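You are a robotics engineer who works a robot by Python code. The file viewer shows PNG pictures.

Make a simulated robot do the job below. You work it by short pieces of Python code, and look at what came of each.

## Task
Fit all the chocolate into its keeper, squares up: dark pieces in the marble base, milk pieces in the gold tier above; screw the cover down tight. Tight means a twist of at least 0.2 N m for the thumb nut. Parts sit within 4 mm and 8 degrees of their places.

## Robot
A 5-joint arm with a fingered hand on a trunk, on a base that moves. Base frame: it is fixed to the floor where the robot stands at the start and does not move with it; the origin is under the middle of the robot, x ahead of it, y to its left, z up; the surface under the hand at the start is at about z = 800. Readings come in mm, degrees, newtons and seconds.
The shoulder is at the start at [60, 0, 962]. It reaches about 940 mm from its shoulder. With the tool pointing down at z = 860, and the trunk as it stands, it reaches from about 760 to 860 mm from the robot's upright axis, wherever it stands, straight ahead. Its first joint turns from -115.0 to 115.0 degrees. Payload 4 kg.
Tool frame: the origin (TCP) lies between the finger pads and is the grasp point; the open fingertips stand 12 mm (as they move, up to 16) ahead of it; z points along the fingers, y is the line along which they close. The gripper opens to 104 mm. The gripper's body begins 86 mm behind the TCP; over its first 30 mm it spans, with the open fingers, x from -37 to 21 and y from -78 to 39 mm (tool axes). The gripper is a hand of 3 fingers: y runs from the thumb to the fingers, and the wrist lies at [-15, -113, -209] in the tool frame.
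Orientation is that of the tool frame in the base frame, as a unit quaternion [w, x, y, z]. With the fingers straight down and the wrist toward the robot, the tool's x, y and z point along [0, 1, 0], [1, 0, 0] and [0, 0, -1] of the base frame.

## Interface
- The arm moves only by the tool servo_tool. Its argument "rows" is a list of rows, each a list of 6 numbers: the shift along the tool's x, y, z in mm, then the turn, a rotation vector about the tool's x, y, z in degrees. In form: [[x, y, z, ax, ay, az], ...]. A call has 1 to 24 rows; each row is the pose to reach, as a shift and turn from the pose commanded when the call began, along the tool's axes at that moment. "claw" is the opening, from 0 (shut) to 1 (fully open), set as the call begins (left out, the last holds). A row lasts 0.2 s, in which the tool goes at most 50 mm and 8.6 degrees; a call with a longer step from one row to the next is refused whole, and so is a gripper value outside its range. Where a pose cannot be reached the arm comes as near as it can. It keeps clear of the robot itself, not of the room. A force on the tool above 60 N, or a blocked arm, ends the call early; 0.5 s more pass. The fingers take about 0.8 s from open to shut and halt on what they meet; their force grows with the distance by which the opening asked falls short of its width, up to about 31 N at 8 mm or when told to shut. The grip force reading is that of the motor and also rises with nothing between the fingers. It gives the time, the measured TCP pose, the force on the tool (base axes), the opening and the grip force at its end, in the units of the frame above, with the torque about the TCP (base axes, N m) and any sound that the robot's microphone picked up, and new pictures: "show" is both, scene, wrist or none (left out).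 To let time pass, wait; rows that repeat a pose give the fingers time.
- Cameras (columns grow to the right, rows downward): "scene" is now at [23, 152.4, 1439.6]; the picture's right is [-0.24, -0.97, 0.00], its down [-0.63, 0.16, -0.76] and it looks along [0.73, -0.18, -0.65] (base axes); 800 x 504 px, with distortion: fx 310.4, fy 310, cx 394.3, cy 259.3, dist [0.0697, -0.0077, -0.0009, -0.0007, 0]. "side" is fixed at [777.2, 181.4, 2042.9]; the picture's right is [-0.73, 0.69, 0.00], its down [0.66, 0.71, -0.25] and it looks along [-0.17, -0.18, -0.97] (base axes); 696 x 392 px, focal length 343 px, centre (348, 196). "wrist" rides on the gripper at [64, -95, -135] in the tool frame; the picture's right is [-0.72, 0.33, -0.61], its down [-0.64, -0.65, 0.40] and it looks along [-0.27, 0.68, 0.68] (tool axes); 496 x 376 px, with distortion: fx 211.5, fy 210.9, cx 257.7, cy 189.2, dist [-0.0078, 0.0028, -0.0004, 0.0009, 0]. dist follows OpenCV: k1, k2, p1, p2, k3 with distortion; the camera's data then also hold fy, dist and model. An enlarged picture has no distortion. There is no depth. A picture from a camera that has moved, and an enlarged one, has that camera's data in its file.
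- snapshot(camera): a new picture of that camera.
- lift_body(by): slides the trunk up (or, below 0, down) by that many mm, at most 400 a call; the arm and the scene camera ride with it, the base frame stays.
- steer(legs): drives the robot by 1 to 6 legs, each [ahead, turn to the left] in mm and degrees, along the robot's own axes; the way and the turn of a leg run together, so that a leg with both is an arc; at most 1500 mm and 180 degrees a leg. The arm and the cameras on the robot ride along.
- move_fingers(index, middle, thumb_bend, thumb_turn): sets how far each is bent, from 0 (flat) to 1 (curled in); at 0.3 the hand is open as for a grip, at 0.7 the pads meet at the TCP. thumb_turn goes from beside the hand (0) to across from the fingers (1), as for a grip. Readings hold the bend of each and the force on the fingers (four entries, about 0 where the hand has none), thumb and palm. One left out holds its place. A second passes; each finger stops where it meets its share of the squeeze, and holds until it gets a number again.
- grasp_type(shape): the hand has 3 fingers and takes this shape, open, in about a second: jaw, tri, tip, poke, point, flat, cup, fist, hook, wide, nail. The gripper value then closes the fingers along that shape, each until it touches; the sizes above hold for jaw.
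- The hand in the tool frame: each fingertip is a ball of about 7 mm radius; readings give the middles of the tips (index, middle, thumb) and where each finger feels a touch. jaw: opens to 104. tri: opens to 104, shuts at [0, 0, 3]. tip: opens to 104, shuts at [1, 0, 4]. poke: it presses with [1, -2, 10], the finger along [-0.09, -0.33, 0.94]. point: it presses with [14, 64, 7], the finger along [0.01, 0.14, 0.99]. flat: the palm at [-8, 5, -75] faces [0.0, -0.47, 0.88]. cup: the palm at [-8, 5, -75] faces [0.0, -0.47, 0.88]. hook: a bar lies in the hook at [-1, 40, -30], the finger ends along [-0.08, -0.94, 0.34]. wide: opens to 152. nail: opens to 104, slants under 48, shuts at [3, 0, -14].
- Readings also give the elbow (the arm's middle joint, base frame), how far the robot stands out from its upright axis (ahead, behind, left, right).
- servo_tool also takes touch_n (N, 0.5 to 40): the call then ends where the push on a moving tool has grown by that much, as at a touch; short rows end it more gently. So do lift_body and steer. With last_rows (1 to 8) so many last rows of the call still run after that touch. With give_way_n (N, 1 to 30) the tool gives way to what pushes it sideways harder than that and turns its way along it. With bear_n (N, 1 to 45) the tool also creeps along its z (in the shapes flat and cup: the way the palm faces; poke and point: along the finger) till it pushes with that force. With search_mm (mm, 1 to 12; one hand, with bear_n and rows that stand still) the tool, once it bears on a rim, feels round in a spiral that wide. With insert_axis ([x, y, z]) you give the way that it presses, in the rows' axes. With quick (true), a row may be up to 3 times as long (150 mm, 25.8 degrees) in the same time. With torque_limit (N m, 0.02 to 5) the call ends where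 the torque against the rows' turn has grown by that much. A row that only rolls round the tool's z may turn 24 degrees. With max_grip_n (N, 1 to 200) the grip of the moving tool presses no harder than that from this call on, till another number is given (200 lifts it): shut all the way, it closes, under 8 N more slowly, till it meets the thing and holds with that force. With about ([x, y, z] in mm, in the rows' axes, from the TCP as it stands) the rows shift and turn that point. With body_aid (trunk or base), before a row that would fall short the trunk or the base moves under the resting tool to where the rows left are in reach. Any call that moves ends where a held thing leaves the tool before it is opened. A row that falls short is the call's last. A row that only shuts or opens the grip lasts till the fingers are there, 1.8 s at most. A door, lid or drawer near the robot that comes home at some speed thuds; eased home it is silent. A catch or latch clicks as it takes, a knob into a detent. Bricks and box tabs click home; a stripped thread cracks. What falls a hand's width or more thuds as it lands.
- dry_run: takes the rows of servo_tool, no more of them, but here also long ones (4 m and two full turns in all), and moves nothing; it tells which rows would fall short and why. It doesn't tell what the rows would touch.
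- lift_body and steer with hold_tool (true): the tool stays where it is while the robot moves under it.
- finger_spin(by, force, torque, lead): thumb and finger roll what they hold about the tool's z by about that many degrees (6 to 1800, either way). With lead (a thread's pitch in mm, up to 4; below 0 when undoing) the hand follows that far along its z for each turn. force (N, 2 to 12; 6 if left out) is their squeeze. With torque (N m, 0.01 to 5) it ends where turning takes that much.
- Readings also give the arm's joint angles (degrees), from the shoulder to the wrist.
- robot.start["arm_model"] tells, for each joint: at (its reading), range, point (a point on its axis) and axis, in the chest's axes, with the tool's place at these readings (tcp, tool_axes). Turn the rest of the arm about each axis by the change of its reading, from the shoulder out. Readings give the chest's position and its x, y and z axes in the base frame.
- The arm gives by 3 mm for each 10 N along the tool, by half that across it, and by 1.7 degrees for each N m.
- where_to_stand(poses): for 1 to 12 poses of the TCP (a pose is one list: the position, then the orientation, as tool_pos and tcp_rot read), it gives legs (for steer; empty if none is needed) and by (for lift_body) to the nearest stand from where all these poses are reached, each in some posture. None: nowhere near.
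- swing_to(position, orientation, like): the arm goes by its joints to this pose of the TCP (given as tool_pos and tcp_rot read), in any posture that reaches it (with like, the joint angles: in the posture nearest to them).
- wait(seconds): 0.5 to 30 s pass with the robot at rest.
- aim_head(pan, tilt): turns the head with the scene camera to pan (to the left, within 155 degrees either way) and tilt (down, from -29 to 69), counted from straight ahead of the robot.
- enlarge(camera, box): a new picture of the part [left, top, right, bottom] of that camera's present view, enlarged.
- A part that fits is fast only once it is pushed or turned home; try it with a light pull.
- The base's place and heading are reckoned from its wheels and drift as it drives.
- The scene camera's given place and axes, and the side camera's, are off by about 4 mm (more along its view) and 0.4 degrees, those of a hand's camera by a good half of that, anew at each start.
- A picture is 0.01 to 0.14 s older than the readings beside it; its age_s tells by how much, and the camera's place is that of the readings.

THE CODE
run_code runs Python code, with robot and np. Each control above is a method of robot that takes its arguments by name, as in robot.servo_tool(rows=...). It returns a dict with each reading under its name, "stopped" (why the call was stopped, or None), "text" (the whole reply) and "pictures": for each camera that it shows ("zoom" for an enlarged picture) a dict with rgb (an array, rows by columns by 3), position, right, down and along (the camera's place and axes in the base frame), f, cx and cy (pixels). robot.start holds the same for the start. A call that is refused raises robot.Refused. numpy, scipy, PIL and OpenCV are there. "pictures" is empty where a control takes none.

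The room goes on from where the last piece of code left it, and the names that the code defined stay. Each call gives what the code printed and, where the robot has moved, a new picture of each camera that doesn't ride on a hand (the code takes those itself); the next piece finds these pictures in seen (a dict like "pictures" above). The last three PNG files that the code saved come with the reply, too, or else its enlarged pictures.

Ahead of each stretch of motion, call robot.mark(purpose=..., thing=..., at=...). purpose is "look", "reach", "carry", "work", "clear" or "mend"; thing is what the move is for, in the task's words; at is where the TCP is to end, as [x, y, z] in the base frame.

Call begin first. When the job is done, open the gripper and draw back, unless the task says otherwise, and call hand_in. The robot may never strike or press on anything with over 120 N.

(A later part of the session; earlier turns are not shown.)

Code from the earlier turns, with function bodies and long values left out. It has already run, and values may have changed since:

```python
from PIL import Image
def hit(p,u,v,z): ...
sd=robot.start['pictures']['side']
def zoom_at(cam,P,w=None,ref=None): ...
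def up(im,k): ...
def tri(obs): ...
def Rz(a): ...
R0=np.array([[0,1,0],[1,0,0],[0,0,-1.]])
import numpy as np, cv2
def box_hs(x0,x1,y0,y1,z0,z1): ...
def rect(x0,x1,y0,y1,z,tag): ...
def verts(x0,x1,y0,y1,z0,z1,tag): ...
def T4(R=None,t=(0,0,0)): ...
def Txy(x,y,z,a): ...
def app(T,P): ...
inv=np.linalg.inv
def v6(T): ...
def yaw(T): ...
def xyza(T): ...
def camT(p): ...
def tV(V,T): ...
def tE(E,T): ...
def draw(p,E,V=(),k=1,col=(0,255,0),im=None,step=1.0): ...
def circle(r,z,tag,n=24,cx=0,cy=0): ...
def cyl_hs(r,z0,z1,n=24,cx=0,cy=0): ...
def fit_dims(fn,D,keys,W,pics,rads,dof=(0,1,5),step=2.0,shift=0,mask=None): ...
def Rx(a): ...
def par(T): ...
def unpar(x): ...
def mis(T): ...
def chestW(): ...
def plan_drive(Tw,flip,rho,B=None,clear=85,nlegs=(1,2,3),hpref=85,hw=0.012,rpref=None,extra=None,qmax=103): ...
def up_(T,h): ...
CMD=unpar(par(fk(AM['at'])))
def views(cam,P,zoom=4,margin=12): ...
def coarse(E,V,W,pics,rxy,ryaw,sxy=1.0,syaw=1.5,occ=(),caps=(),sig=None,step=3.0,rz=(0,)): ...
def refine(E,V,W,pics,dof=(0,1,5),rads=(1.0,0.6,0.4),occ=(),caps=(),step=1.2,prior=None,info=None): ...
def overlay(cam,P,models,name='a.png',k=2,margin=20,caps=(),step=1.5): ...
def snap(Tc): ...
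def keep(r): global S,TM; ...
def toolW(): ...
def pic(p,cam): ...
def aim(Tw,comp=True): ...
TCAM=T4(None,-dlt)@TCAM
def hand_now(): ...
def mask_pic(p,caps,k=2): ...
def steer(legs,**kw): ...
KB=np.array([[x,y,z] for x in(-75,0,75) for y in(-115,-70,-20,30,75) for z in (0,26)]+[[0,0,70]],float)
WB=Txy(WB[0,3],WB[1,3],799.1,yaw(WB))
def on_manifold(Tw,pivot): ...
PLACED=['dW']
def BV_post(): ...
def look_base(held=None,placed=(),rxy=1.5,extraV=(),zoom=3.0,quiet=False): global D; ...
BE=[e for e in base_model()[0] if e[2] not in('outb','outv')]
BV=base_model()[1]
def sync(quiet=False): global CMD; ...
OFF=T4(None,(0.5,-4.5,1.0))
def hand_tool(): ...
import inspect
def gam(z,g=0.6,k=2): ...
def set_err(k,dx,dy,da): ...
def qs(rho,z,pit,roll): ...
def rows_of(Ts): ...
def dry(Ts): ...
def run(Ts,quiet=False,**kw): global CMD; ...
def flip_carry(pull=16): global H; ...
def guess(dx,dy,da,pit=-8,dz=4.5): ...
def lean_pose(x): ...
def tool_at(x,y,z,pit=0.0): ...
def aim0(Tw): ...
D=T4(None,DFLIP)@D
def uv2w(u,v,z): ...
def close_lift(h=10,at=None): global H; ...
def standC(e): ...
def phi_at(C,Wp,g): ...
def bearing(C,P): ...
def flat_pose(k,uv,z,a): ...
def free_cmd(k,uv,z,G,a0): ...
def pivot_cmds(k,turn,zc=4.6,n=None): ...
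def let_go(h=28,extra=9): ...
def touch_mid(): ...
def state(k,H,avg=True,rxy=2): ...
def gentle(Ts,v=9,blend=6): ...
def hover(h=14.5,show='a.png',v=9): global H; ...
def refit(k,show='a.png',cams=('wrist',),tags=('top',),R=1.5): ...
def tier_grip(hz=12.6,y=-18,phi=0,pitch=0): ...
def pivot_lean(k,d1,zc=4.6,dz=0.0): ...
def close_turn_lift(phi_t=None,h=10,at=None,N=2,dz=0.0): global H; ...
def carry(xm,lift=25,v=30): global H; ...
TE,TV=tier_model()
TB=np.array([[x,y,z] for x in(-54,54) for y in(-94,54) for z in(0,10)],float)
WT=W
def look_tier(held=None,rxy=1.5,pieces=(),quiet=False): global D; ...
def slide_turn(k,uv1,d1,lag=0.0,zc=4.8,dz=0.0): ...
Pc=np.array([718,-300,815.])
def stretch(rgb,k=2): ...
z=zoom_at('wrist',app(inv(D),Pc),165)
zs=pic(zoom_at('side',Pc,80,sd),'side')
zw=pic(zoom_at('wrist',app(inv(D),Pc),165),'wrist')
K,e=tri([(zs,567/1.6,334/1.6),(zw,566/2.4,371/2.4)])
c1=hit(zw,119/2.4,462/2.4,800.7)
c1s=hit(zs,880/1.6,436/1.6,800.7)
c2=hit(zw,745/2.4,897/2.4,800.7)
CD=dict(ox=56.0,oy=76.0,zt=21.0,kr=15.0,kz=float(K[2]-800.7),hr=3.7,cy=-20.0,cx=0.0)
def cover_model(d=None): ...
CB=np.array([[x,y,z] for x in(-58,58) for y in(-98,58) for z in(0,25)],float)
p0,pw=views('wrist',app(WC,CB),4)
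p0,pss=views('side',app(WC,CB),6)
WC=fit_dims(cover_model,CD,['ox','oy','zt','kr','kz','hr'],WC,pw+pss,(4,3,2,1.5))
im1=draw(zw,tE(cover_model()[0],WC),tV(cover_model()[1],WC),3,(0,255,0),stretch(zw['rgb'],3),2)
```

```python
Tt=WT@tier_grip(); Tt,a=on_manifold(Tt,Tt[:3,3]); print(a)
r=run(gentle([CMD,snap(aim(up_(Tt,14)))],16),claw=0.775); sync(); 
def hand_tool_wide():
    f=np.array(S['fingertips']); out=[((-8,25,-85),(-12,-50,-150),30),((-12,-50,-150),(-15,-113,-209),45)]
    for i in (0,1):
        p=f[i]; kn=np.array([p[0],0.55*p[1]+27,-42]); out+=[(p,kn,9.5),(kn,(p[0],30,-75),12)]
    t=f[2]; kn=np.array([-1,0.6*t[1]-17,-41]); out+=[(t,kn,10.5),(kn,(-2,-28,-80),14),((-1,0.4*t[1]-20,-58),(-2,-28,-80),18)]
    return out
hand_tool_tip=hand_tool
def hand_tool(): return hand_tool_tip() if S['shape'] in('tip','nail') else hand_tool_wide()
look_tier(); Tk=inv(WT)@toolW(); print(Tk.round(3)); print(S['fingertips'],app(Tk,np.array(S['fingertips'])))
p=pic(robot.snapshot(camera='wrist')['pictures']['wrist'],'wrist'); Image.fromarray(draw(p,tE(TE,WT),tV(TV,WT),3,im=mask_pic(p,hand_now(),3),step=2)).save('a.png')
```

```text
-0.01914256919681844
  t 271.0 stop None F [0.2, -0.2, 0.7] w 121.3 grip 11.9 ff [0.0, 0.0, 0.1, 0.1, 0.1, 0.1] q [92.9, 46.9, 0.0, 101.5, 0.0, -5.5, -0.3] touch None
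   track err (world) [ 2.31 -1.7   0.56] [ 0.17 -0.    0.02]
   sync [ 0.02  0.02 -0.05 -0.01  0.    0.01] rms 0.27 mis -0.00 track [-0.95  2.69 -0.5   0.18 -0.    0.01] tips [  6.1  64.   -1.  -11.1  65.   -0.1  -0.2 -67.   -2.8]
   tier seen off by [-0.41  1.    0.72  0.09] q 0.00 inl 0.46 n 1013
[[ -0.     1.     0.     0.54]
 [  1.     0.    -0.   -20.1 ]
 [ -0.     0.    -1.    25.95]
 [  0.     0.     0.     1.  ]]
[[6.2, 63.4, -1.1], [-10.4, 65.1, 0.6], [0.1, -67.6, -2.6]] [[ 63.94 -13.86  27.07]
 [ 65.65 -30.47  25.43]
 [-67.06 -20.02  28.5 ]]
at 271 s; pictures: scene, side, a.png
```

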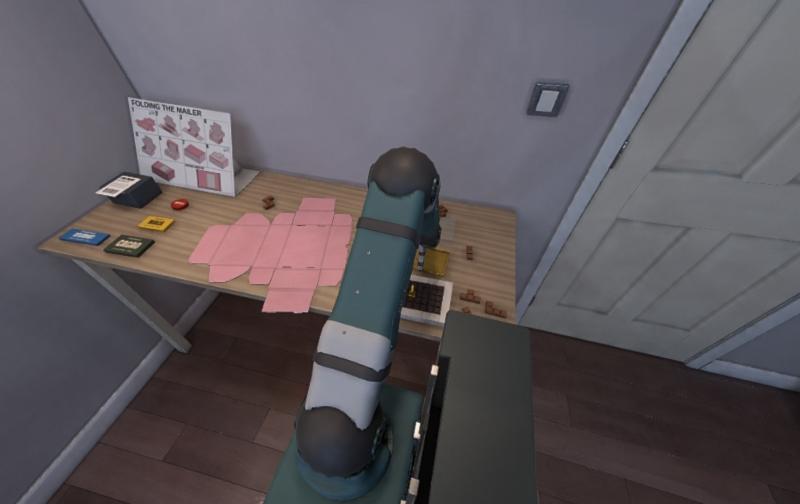

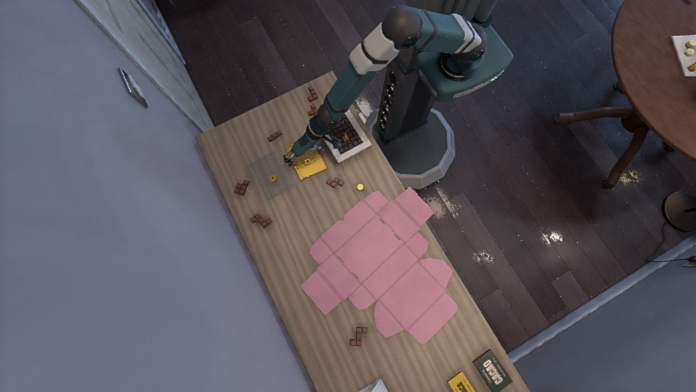

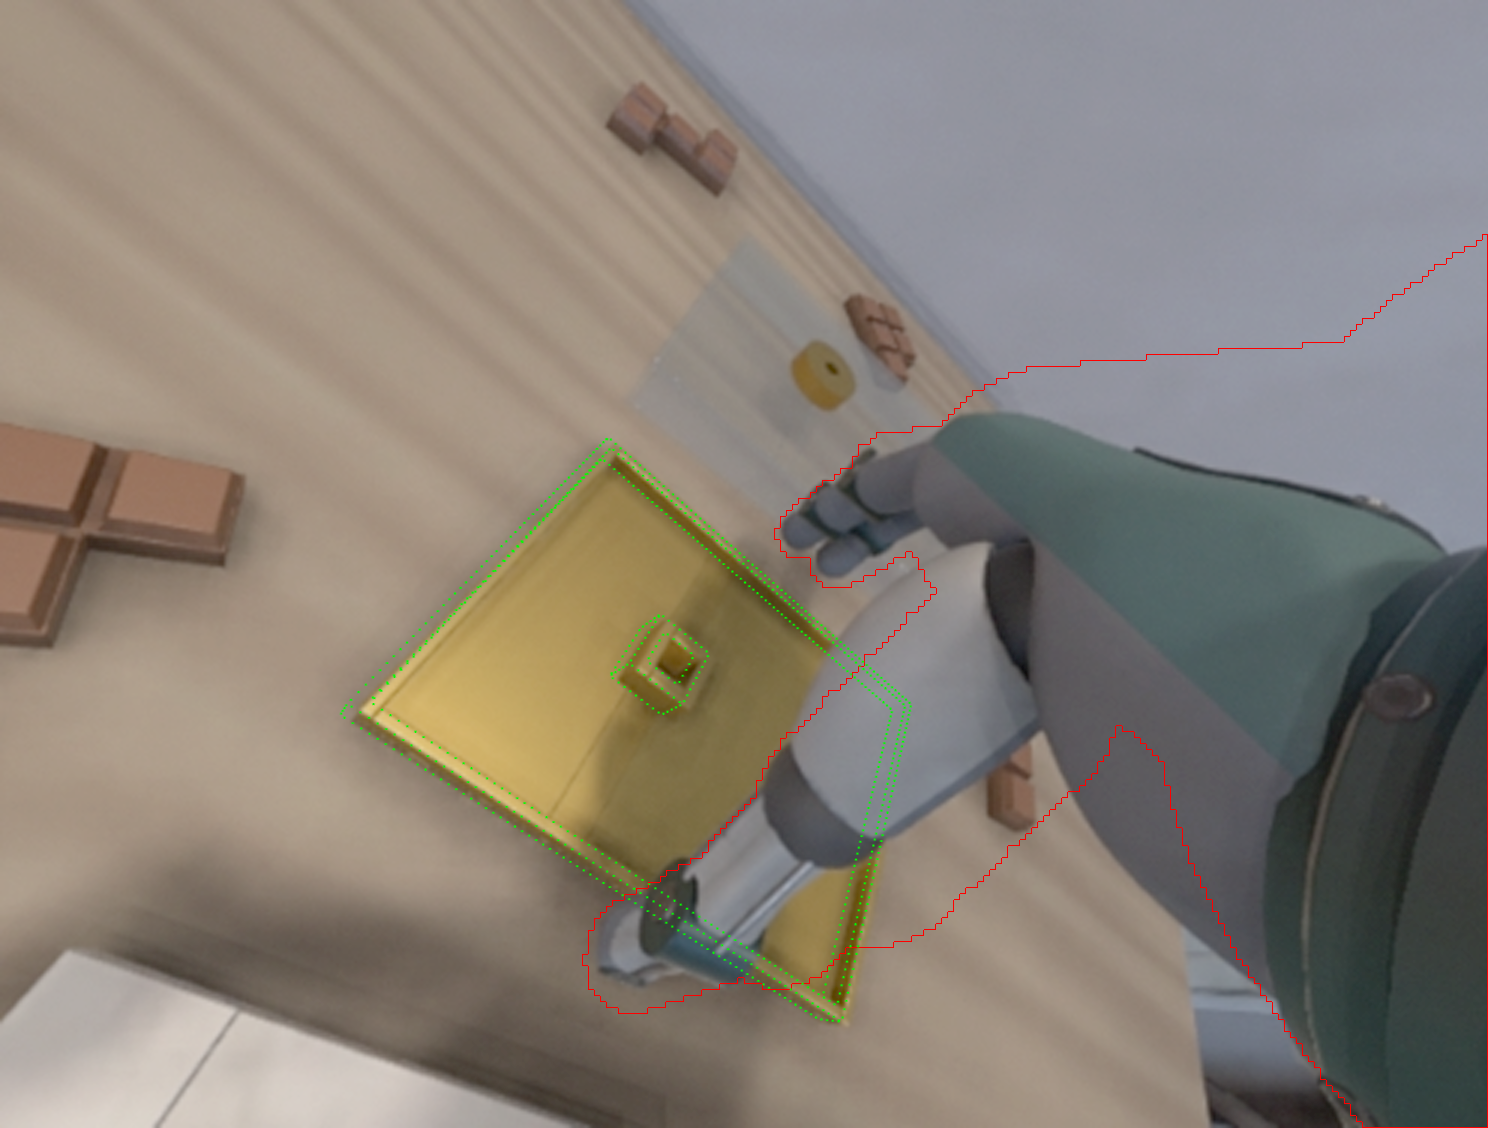

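```python
TM=camT(robot.snapshot(camera='wrist')['pictures']['wrist'])@inv(TCAM)
look_tier(rxy=4); look_tier(); Tk=inv(WT)@toolW(); print(Tk[:3,3].round(2)); sync()
overlay('wrist',app(WT,TB),[(tE(TE,WT),tV(TV,WT),(255,0,0))],'a.png',k=3,margin=5,step=2);
```

```text
tier seen off by [-0.85 -2.45  0.12 -0.04] q 1.40 inl 0.50 n 1013
   tier seen off by [ 0.01  0.03 -0.04 -0.01] q 0.00 inl 0.50 n 1009
[  0.62 -17.53  25.87]
   sync [ 0.  0. -0.  0.  0.  0.] rms 0.27 mis -0.00 track [-0.95  2.69 -0.5   0.18 -0.    0.01] tips [  6.1  64.   -1.  -11.1  65.   -0.1  -0.2 -67.   -2.8]
at 271 s; pictures: scene, side, a.png
```

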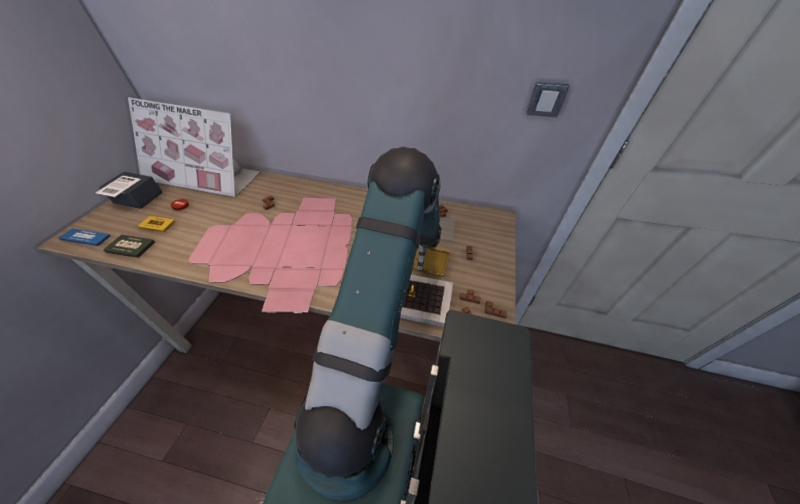

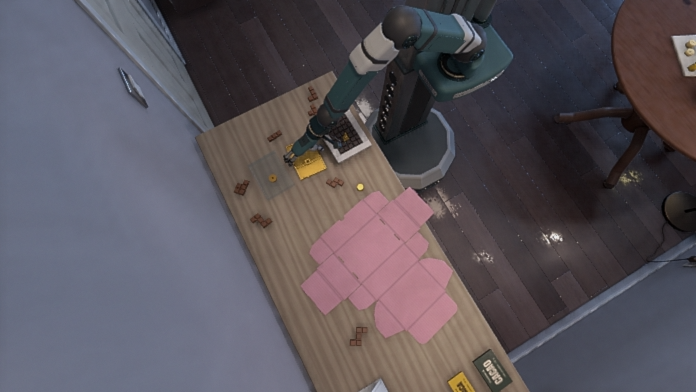

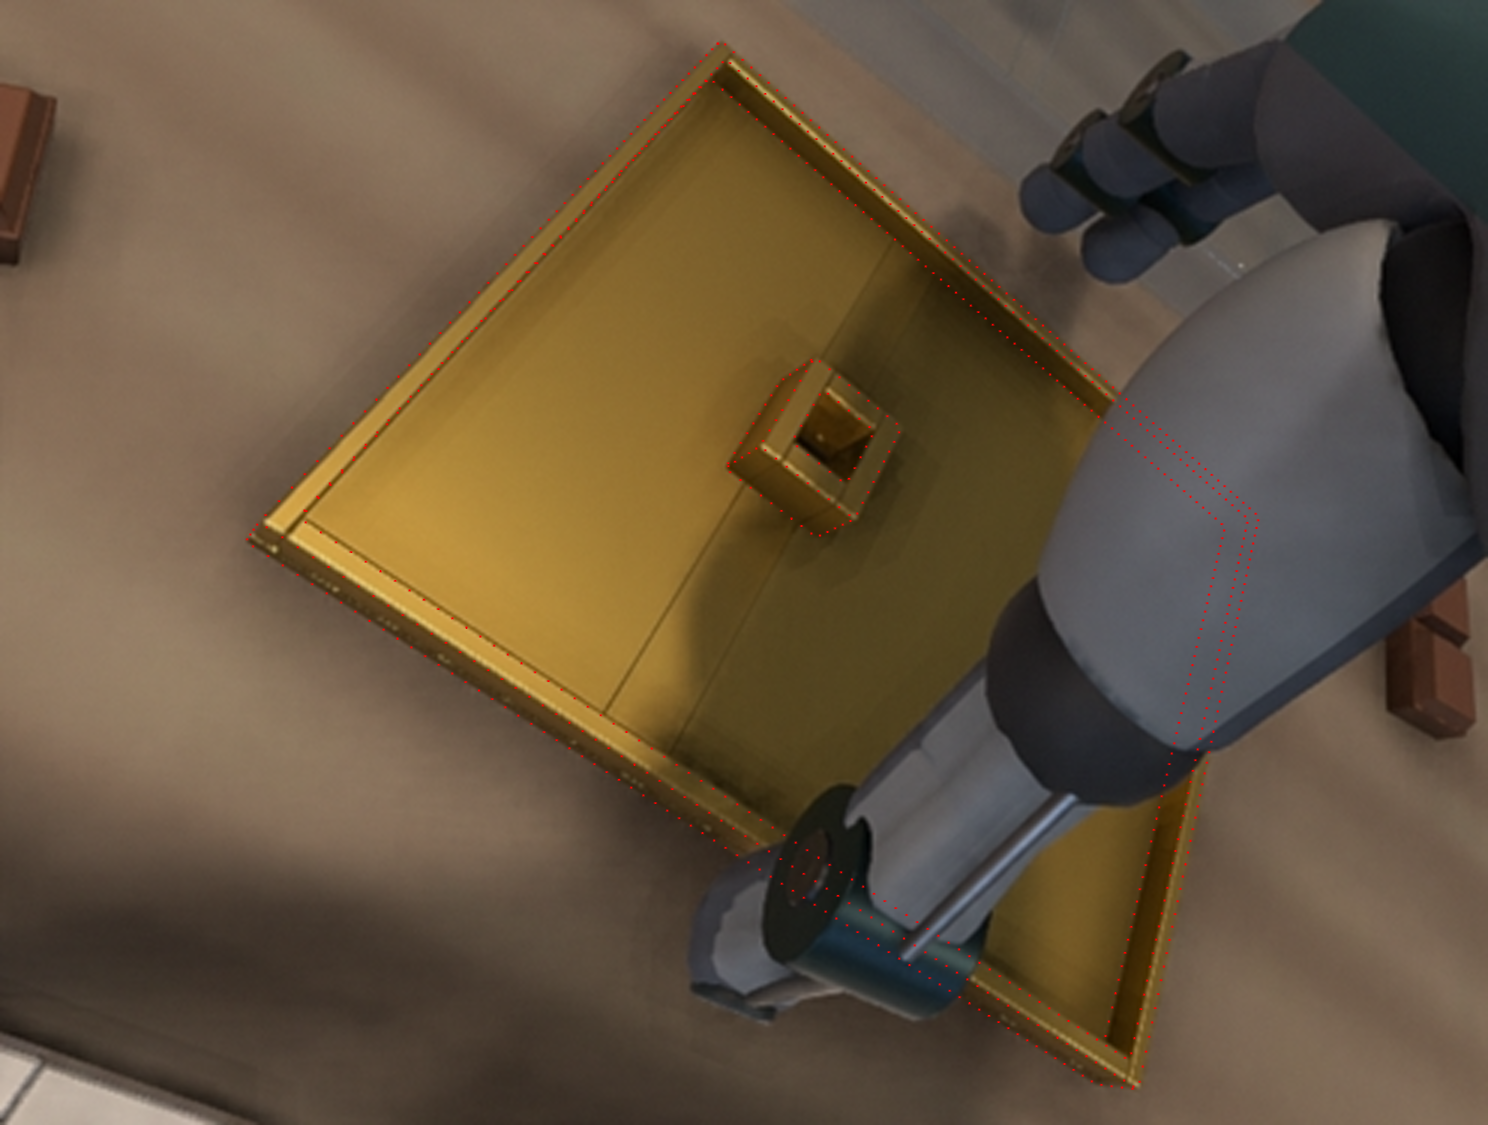

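```python
def tier_cmd(z,x=0.7,y=-18,pit=0.0):
    T=WT@T4(R0@Rx(pit),(x,y,z)); T,a=on_manifold(T,T[:3,3]); return snap(aim(T))
r=run([tier_cmd(z,pit=-0.8) for z in (24,21,18,16)],claw=0.745); sync(True); print(S['fingertips'])
r=run([tier_cmd(z,pit=-0.8) for z in (14,12.5,11.2,10,9,8)],touch_n=1.8); sync()
look_tier(rxy=4); Tk=inv(WT)@toolW(); print(Tk[:3,3].round(2),S['fingertips'],app(Tk,np.array(S['fingertips'])))
```

```text
t 272.2 stop None F [0.9, -0.2, 1.2] w 114.8 grip 0.1 ff [0.0, 0.1, 0.0, 0.0, 0.0, 0.0] q [92.9, 48.1, 0.0, 101.8, 0.0, -7.8, -0.2] touch None
   track err (world) [ 2.18 -2.12  0.5 ] [0.07 0.21 0.07]
[[6.1, 64.0, -0.6], [-11.3, 63.8, 1.4], [0.5, -64.5, -1.2]]
  t 273.6 stop None F [0.9, -0.7, 0.2] w 115.2 grip 0.0 ff [0.0, 0.1, 0.0, 0.1, 0.0, 0.0] q [92.9, 49.2, 0.0, 101.3, 0.0, -8.4, -0.2] touch None
   track err (world) [ 2.85 -1.99  1.96] [-0.04  0.09  0.22]
   sync [ 0.01 -0.22  0.09 -0.02  0.01 -0.  ] rms 0.30 mis 0.01 track [-1.06  3.56 -1.99 -0.02  0.08  0.22] tips [  6.   64.   -0.  -10.9  64.    1.   -0.  -64.   -1. ]
   tier seen off by [ 0.33 -0.9   0.38 -0.04] q 1.34 inl 0.56 n 1017
[  0.92 -16.91   8.91] [[6.1, 64.0, -0.6], [-11.3, 63.8, 1.4], [0.5, -64.5, -1.2]] [[ 64.91 -10.93  10.52]
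 [ 64.71 -28.33   8.55]
 [-63.59 -16.29   9.07]]
at 274 s; pictures: scene, side, 1896_zoom.png, 1897_zoom.png, 1898_zoom.png
```

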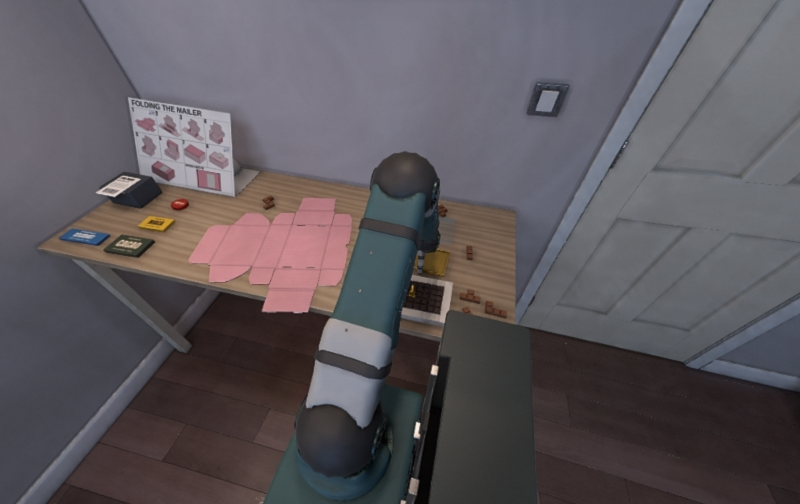

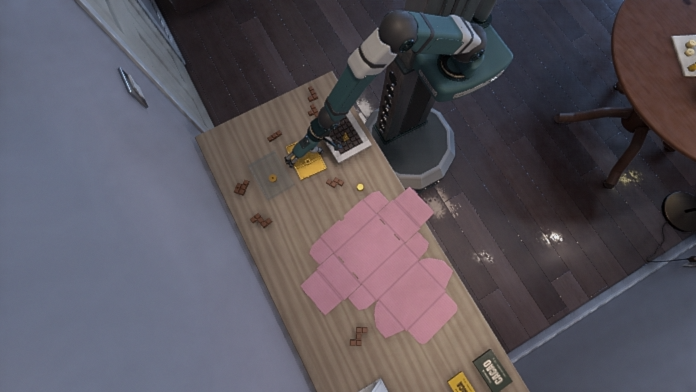

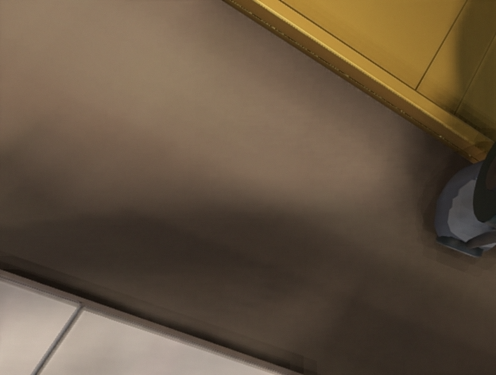

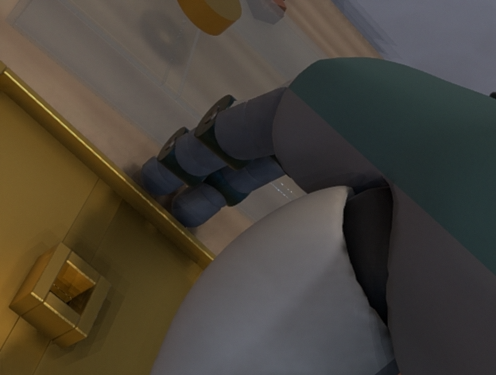

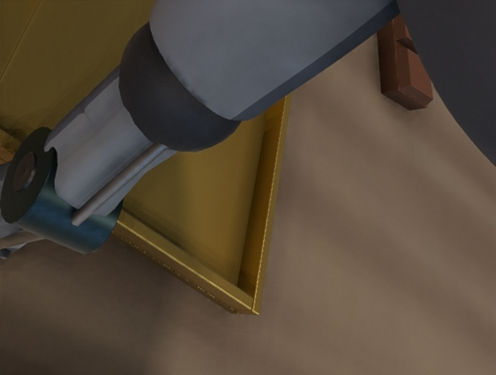

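```python
r=run([CMD],claw=0.0,max_grip_n=12); print(S['fingertips'])
r=run([CMD,CMD]); print(S['fingertips'])
def tier_state(Hh,rxy=4):
    W0=toolW()@Hh; p0,ps=views('wrist',app(W0,TB),3.0); caps=hand_now(); inf={}
    W,q=coarse(TE,TV,W0,ps,rxy,2,1.0,1.0,(),caps,rz=(-2,-1,0,1,2)); W=refine(TE,TV,W,ps,(0,1,2,3,4,5),(1.2,.8,.5,.3,.3),(),caps,info=inf); Hn=inv(toolW())@W
    print('   t %.1f sleeve in tool'%S['time_s'],Hn[:3,3],'rot',v6(inv(Hh)@Hn)[3:],'tilt',v6(inv(T4(Rz(yaw(W))))@T4(W[:3,:3]))[3:5],'z %.1f q %.2f inl %.2f/%d'%(W[2,3],q,inf['inl'],inf['n'])); return Hn
HT=tier_state(inv(toolW())@WT)
```

```text
t 274.5 stop None F [0.82, 0.09, 2.87] w 100.0 grip 0.1 ff [1.2, 3.4, 0.0, 0.0, 1.5, 0.1] q [92.9, 49.0, 0.0, 101.5, 0.0, -9.0, -0.2] touch [[5.9, 51.3, 1.2], [-9.2, 60.1, 10.5], [-0.2, -55.5, -0.7]]
   track err (world) [ 4.56 -2.54  2.08] [-0.47  0.08  0.11]
[[6.4, 57.8, 3.4], [-10.6, 57.6, 4.3], [0.5, -64.5, -1.2]]
  t 275.4 stop None F [-0.14, 0.07, 5.55] w 100.1 grip 12.0 ff [8.3, 6.1, 0.1, 0.0, 13.5, 0.0] q [92.9, 48.9, 0.0, 101.5, 0.0, -8.6, -0.2] touch [[6.3, 51.6, 1.3], [-10.1, 54.2, 6.9], [0.1, -55.4, -0.1]]
   track err (world) [ 3.17 -2.72  2.42] [-0.25  0.13  0.05]
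[[6.7, 57.2, 2.5], [-11.2, 56.5, 2.4], [0.1, -61.6, 1.4]]
   t 275.4 sleeve in tool [17.54 -1.59 10.31] rot [0.29 0.31 0.33] tilt [0.29 0.31] z 800.0 q 1.55 inl 0.58/984
at 275 s; pictures: scene, side, 1906_zoom.png, 1907_zoom.png, 1908_zoom.png
```

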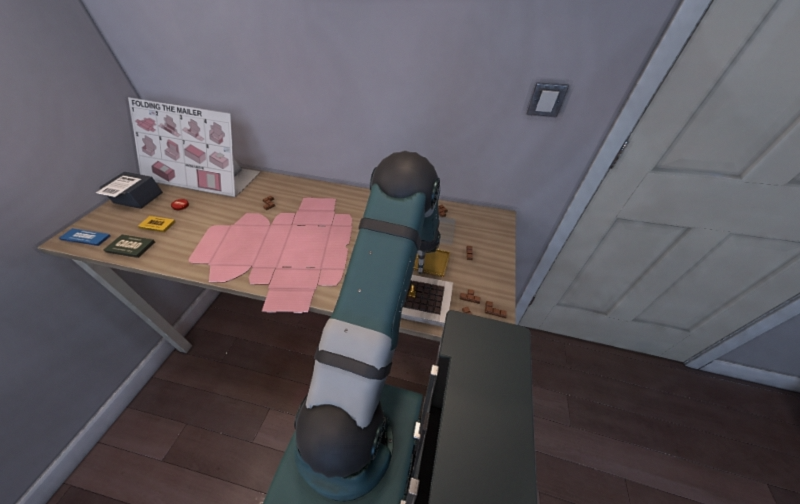

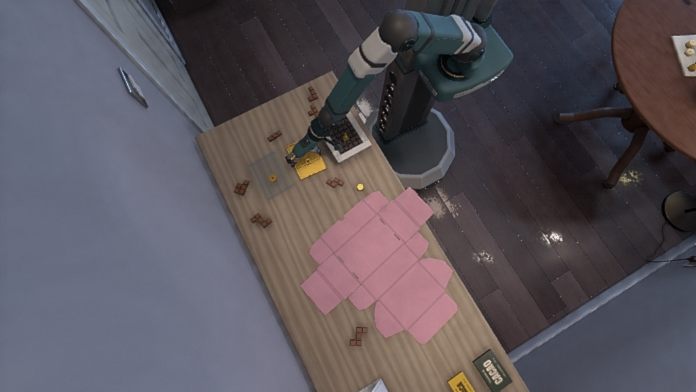

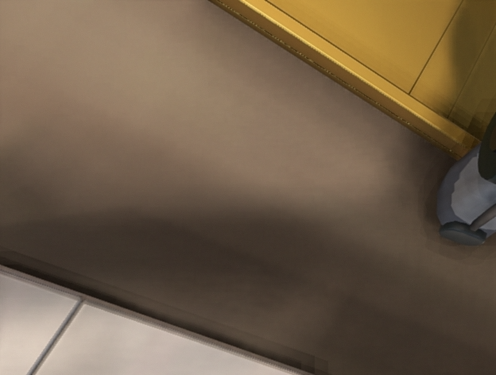

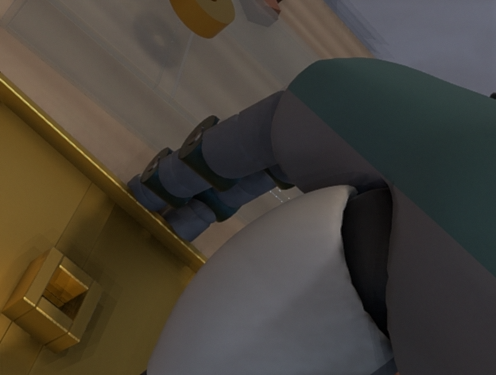

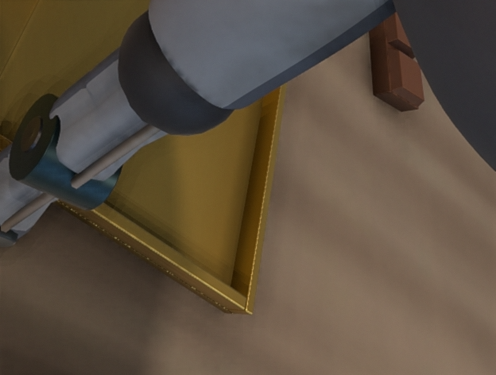

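```python
ZT=30.6; WTg=WB@T4(None,(0,0,ZT))
robot.mark(purpose='carry',thing='gold tier',at=[float(a) for a in (WTg@inv(HT))[:3,3]])
r=run(gentle([CMD,snap(up_(CMD,12))],4)+[snap(up_(CMD,12))]); HT=tier_state(HT); print(S['fingertips'],S['torque'])
```

```text
t 276.7 stop None F [-0.9, -1.0, -1.3] w 100.9 grip 12.0 ff [7.6, 5.0, 0.0, 0.0, 12.2, 0.0] q [92.9, 47.7, 0.0, 101.8, 0.0, -7.4, -0.2] touch [[6.1, 51.6, 1.4], [-10.9, 52.3, 3.7], [0.5, -54.4, -0.3]]
   track err (world) [ 4.66 -3.38  2.83] [-0.11  0.17  0.16]
   t 276.7 sleeve in tool [17.39 -1.36 12.15] rot [ 0.52 -0.06  0.61] tilt [0.84 0.4 ] z 807.9 q 1.53 inl 0.45/999
[[6.7, 57.2, 2.5], [-10.6, 57.1, 3.6], [0.1, -61.6, 1.4]] [0.0, 0.01, 0.01]
at 277 s; pictures: scene, side, 1914_zoom.png, 1915_zoom.png, 1916_zoom.png
```

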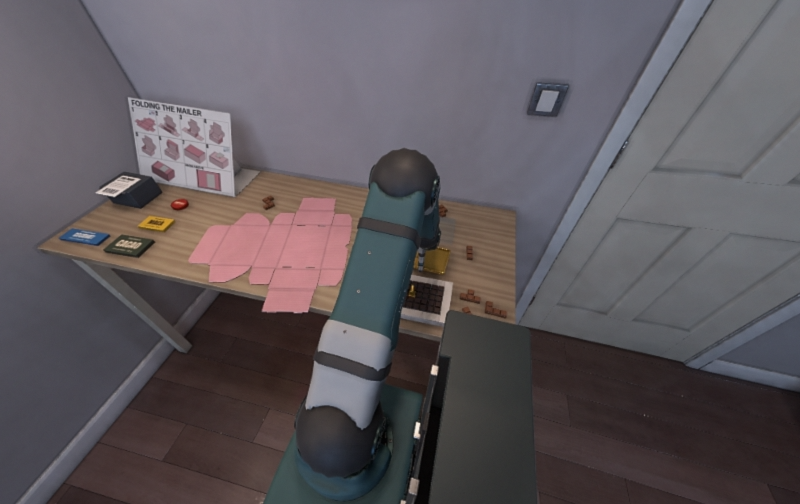

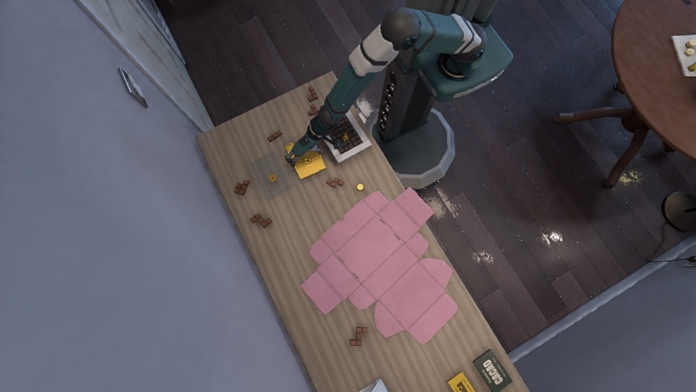

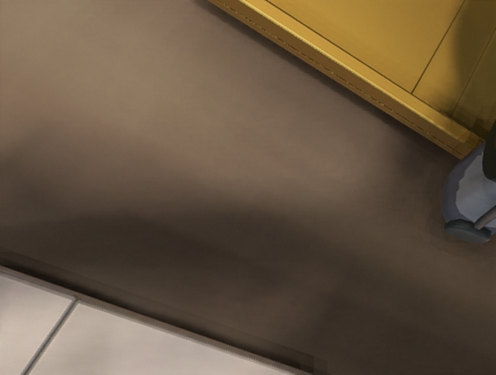

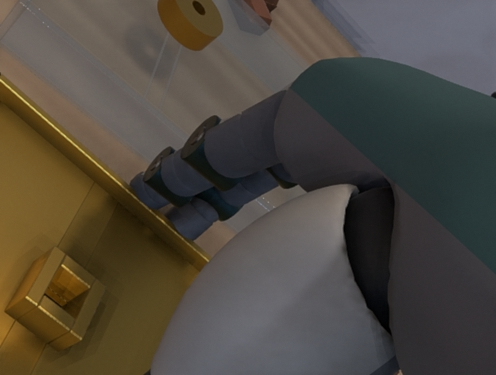

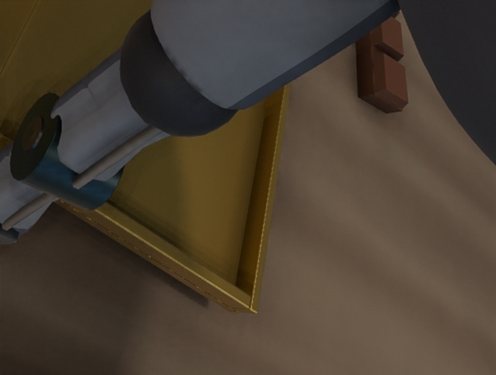

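```python
HT=tier_state(HT,2); HT=tier_state(HT,1)
Wn=toolW()@HT; overlay('wrist',app(Wn,TB),[(tE(TE,Wn),tV(TV,Wn),(255,0,0))],'a.png',k=3,margin=5,step=2);
Tpl=WTg@inv(HT); print('mis here',mis(inv(chestW())@Tpl@OFF)); b=plan_drive(Tpl,False,(320,620),nlegs=(1,),clear=65,hpref=89,hw=0.05)
```

```text
t 276.7 sleeve in tool [17.37 -1.28 12.19] rot [-0.07 -0.18 -0.02] tilt [0.77 0.23] z 807.9 q 1.55 inl 0.43/985
   t 276.7 sleeve in tool [17.37 -1.31 12.17] rot [0.01 0.05 0.  ] tilt [0.79 0.28] z 807.9 q 1.43 inl 0.43/981
mis here 4.708320313484033
legs [[-42.5, 2.36]] end [  10. -194.   92.] rho 320 q1 92 az -0.7 clear 100 cost 1.4
at 277 s; pictures: a.png
```

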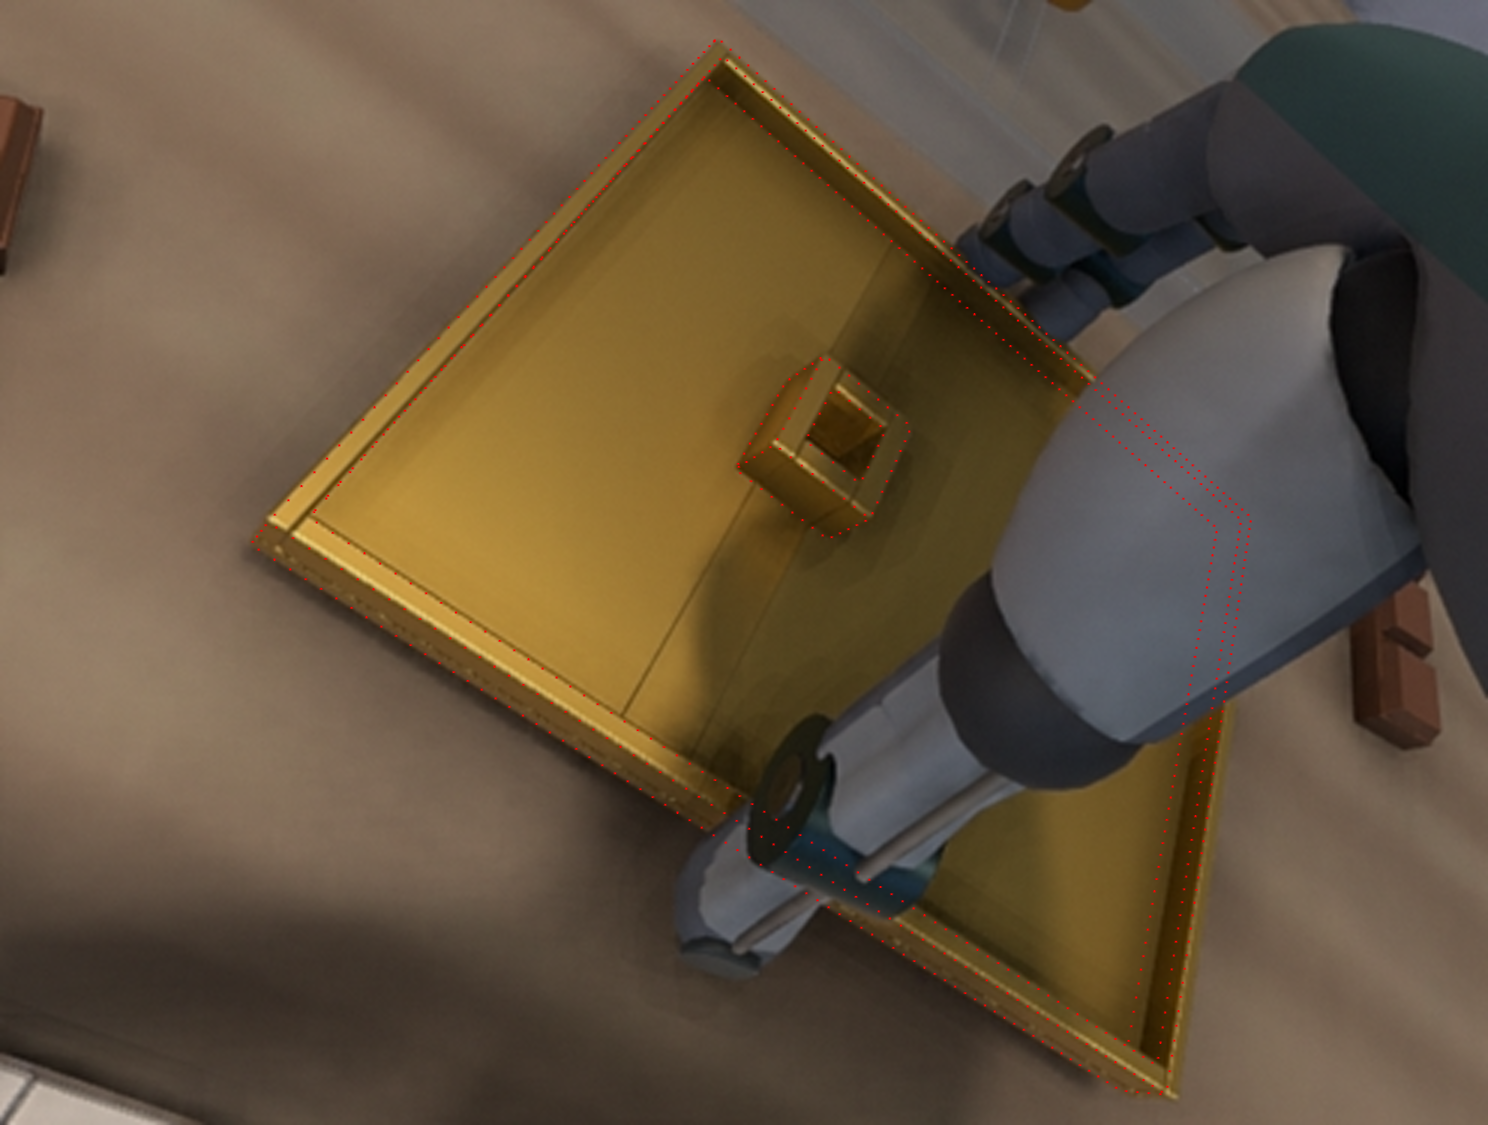

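```python
W0=toolW()@HT; p0,ps=views('wrist',app(W0,TB),4.0); caps=hand_now(); res=[]
ray_=app(W0,[0,-10,5])-p0['position']; ray_/=np.linalg.norm(ray_)
for s in (-4,-3,-2,-1,0,1):
    inf={}; W=refine(TE,TV,T4(None,ray_*s)@W0,ps,(0,1,2,3,4,5),(.8,.6,.4,.3,.3),(),caps,info=inf); Hn=inv(toolW())@W; print(s,Hn[:3,3],v6(inv(HT)@Hn)[3:],round(inf['inl'],2),round(inf['med'],3)); res.append((inf['inl'],Hn))
Hb=max(res,key=lambda t:t[0])[1]; Wn=toolW()@Hb
ims=[]
for P in ([-53,53,5],[53,53,5],[-53,-93,5],[0,0,10]):
    z=pic(zoom_at('wrist',app(inv(D)@Wn,P),62),'wrist'); ims.append(draw(z,tE(TE,Wn),tV(TV,Wn),1,(255,0,0),gam(z,0.8,1),0.8))
Image.fromarray(up(np.vstack([np.hstack(ims[:2]),np.hstack(ims[2:])]),1.5)).save('a.png')
```

```text
-4 [18.16 -3.37  9.27] [-0.21 -0.19  0.88] 0.37 0.099
-3 [17.38 -1.78 11.08] [-1.17  0.34 -0.4 ] 0.53 0.098
-2 [17.38 -1.78 11.08] [-1.18  0.34 -0.4 ] 0.52 0.097
-1 [17.35 -1.3  12.12] [-0.02 -0.    0.  ] 0.47 0.105
0 [17.32 -1.24 12.21] [-0.09 -0.06 -0.03] 0.47 0.109
1 [17.22 -1.05 12.48] [-0.31 -0.24 -0.11] 0.49 0.098
at 277 s; pictures: a.png
```

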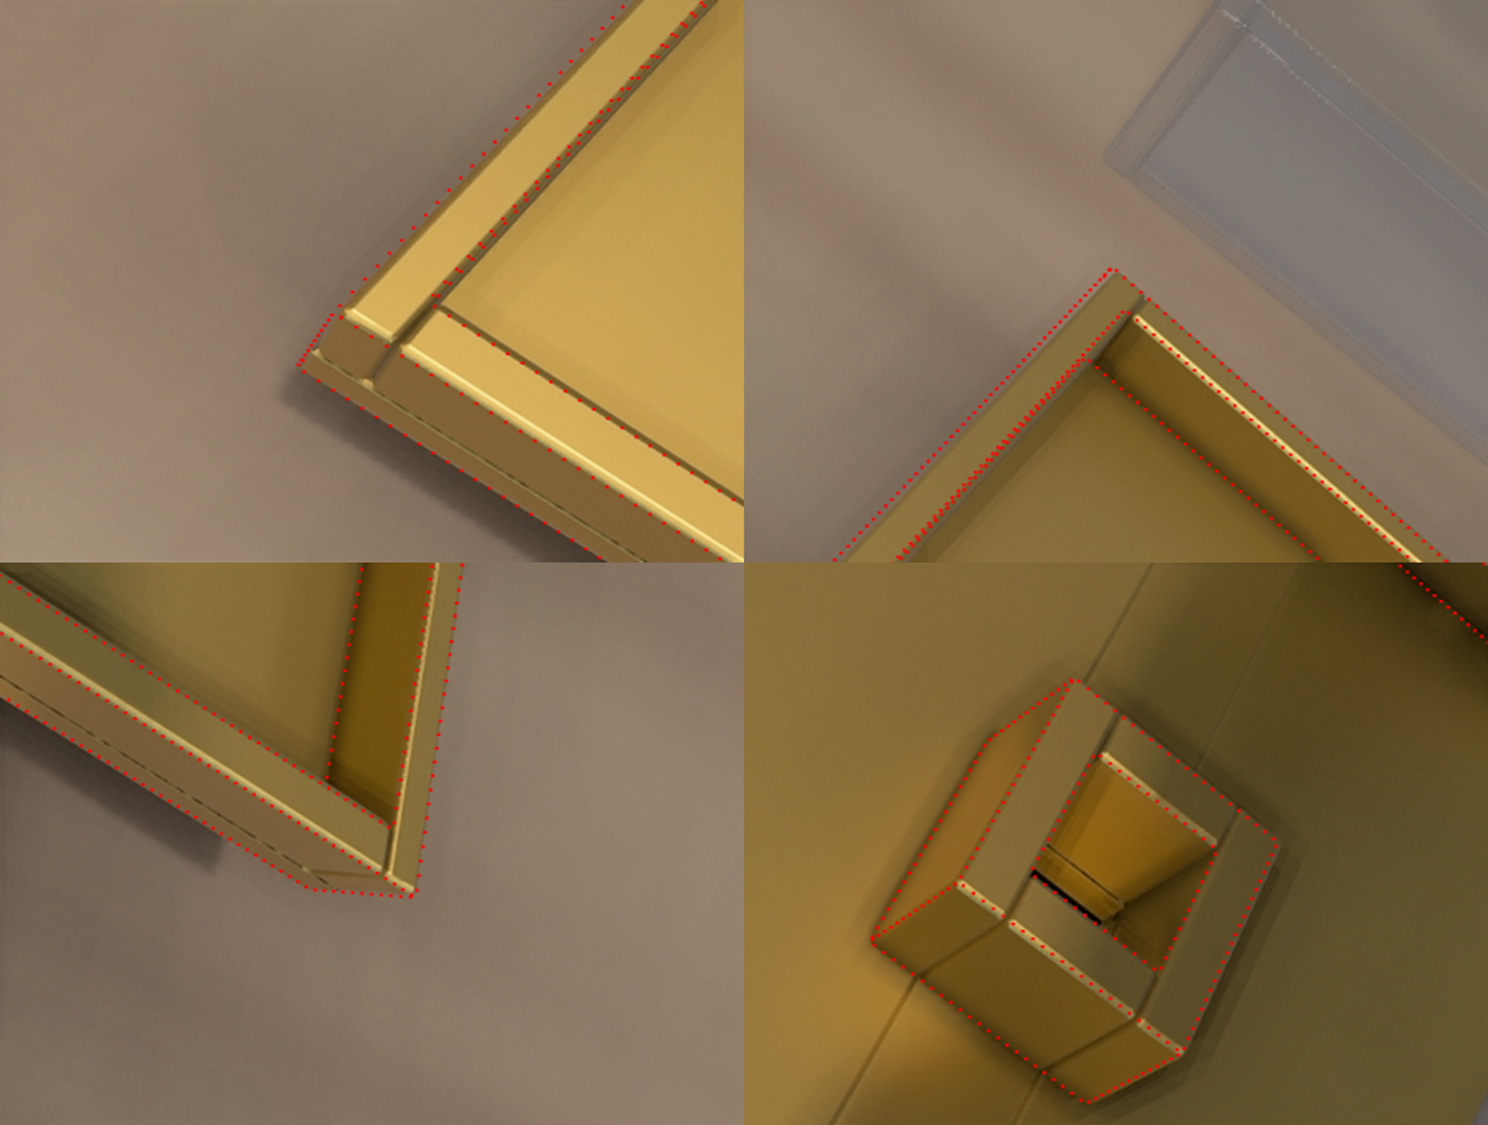

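```python
HT=Hb; Tpl=WTg@inv(HT); b=plan_drive(Tpl,False,(315,620),nlegs=(1,),clear=65,hpref=89,hw=0.05)
Tpre=snap(inv(b['C'])@up_(Tpl,52)@OFF); x0=par(CMD); x2=par(Tpre); x1=x0.copy(); x1[2]=x2[2]+2; x1[0]-=25; print(x0,x2)
r=run(gentle([CMD,unpar(x1)],16),quiet=True); assert not r['stopped']
r=steer(b['legs']); assert not r['stopped']
r=run(gentle([CMD,Tpre],22)); assert not r['stopped']
def tier_fit(Hh):
    W0=toolW()@Hh; p0,ps=views('wrist',app(W0,TB),4.0); caps=hand_now(); res=[]; ray_=app(W0,[0,-10,5])-p0['position']; ray_/=np.linalg.norm(ray_)
    for s in (-1.2,0,1.2):
        inf={}; W=refine(TE,TV,T4(None,ray_*s)@W0,ps,(0,1,2,3,4,5),(.8,.6,.4,.3,.3),BV_post(),caps,info=inf); res.append((inf['inl']-0.015*abs(s),inv(toolW())@W))
    inl,Hn=max(res,key=lambda t:t[0]); print('   sleeve in tool',Hn[:3,3],v6(inv(Hh)@Hn)[3:],'inl %.2f'%inl); return Hn
HT=tier_fit(HT); look_base(None,PLACED,rxy=6,extraV=tV(TV,toolW()@HT)); print('tier in base',v6(inv(WB)@toolW()@HT))
Wn=toolW()@HT; overlay('wrist',app(WB,KB),[(tE(TE,Wn),tV(TV,Wn),(255,0,0)),(tE(BE,WB),tV(BV,WB),(0,255,0))],'a.png',k=3,margin=30,step=2);
```

```text
legs [[-58.3, -0.25]] end [   9. -210.   89.] rho 318 q1 88 az 1.2 clear 96 cost 1.4
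[ 605.49  -91.49 -293.72  142.08   -0.32] [ 437.73  -85.9  -219.41  141.35    0.6 ]
  t 279.7 stop None F [0.4, -1.0, -1.3] w 100.9 grip 11.7 ff [7.6, 4.7, 0.1, 0.0, 11.8, 0.0] q [93.0, 35.0, 0.0, 109.2, 0.0, -2.1, -0.2] touch [[6.0, 51.5, 1.7], [-11.9, 51.3, 3.7], [-0.5, -56.0, 0.0]]
   base [   9.71 -208.89   89.08] track [-2.7  -4.07  2.74]
  t 281.9 stop None F [0.9, 0.5, -1.0] w 101.9 grip 12.4 ff [7.4, 4.4, 0.0, 0.1, 11.4, 0.0] q [87.8, 20.5, 0.0, 138.1, 0.0, -17.0, 0.8] touch [[6.4, 49.1, 3.3], [-11.1, 50.0, 4.0], [-0.5, -56.1, 0.0]]
   track err (world) [ 1.85 -0.26  1.6 ] [0.21 0.16 0.13]
   sleeve in tool [16.93 -1.18 13.32] [-2.29 -2.55 -0.31] inl 0.52
   base seen off by [ 0.86  1.09  0.54 -0.04] tilt [0.1  0.06] q 2.85 inl 0.92 n 408
tier in base [-1.23 -0.83 82.02 -2.23 -2.42 -0.42]
at 282 s; pictures: scene, side, a.png
```

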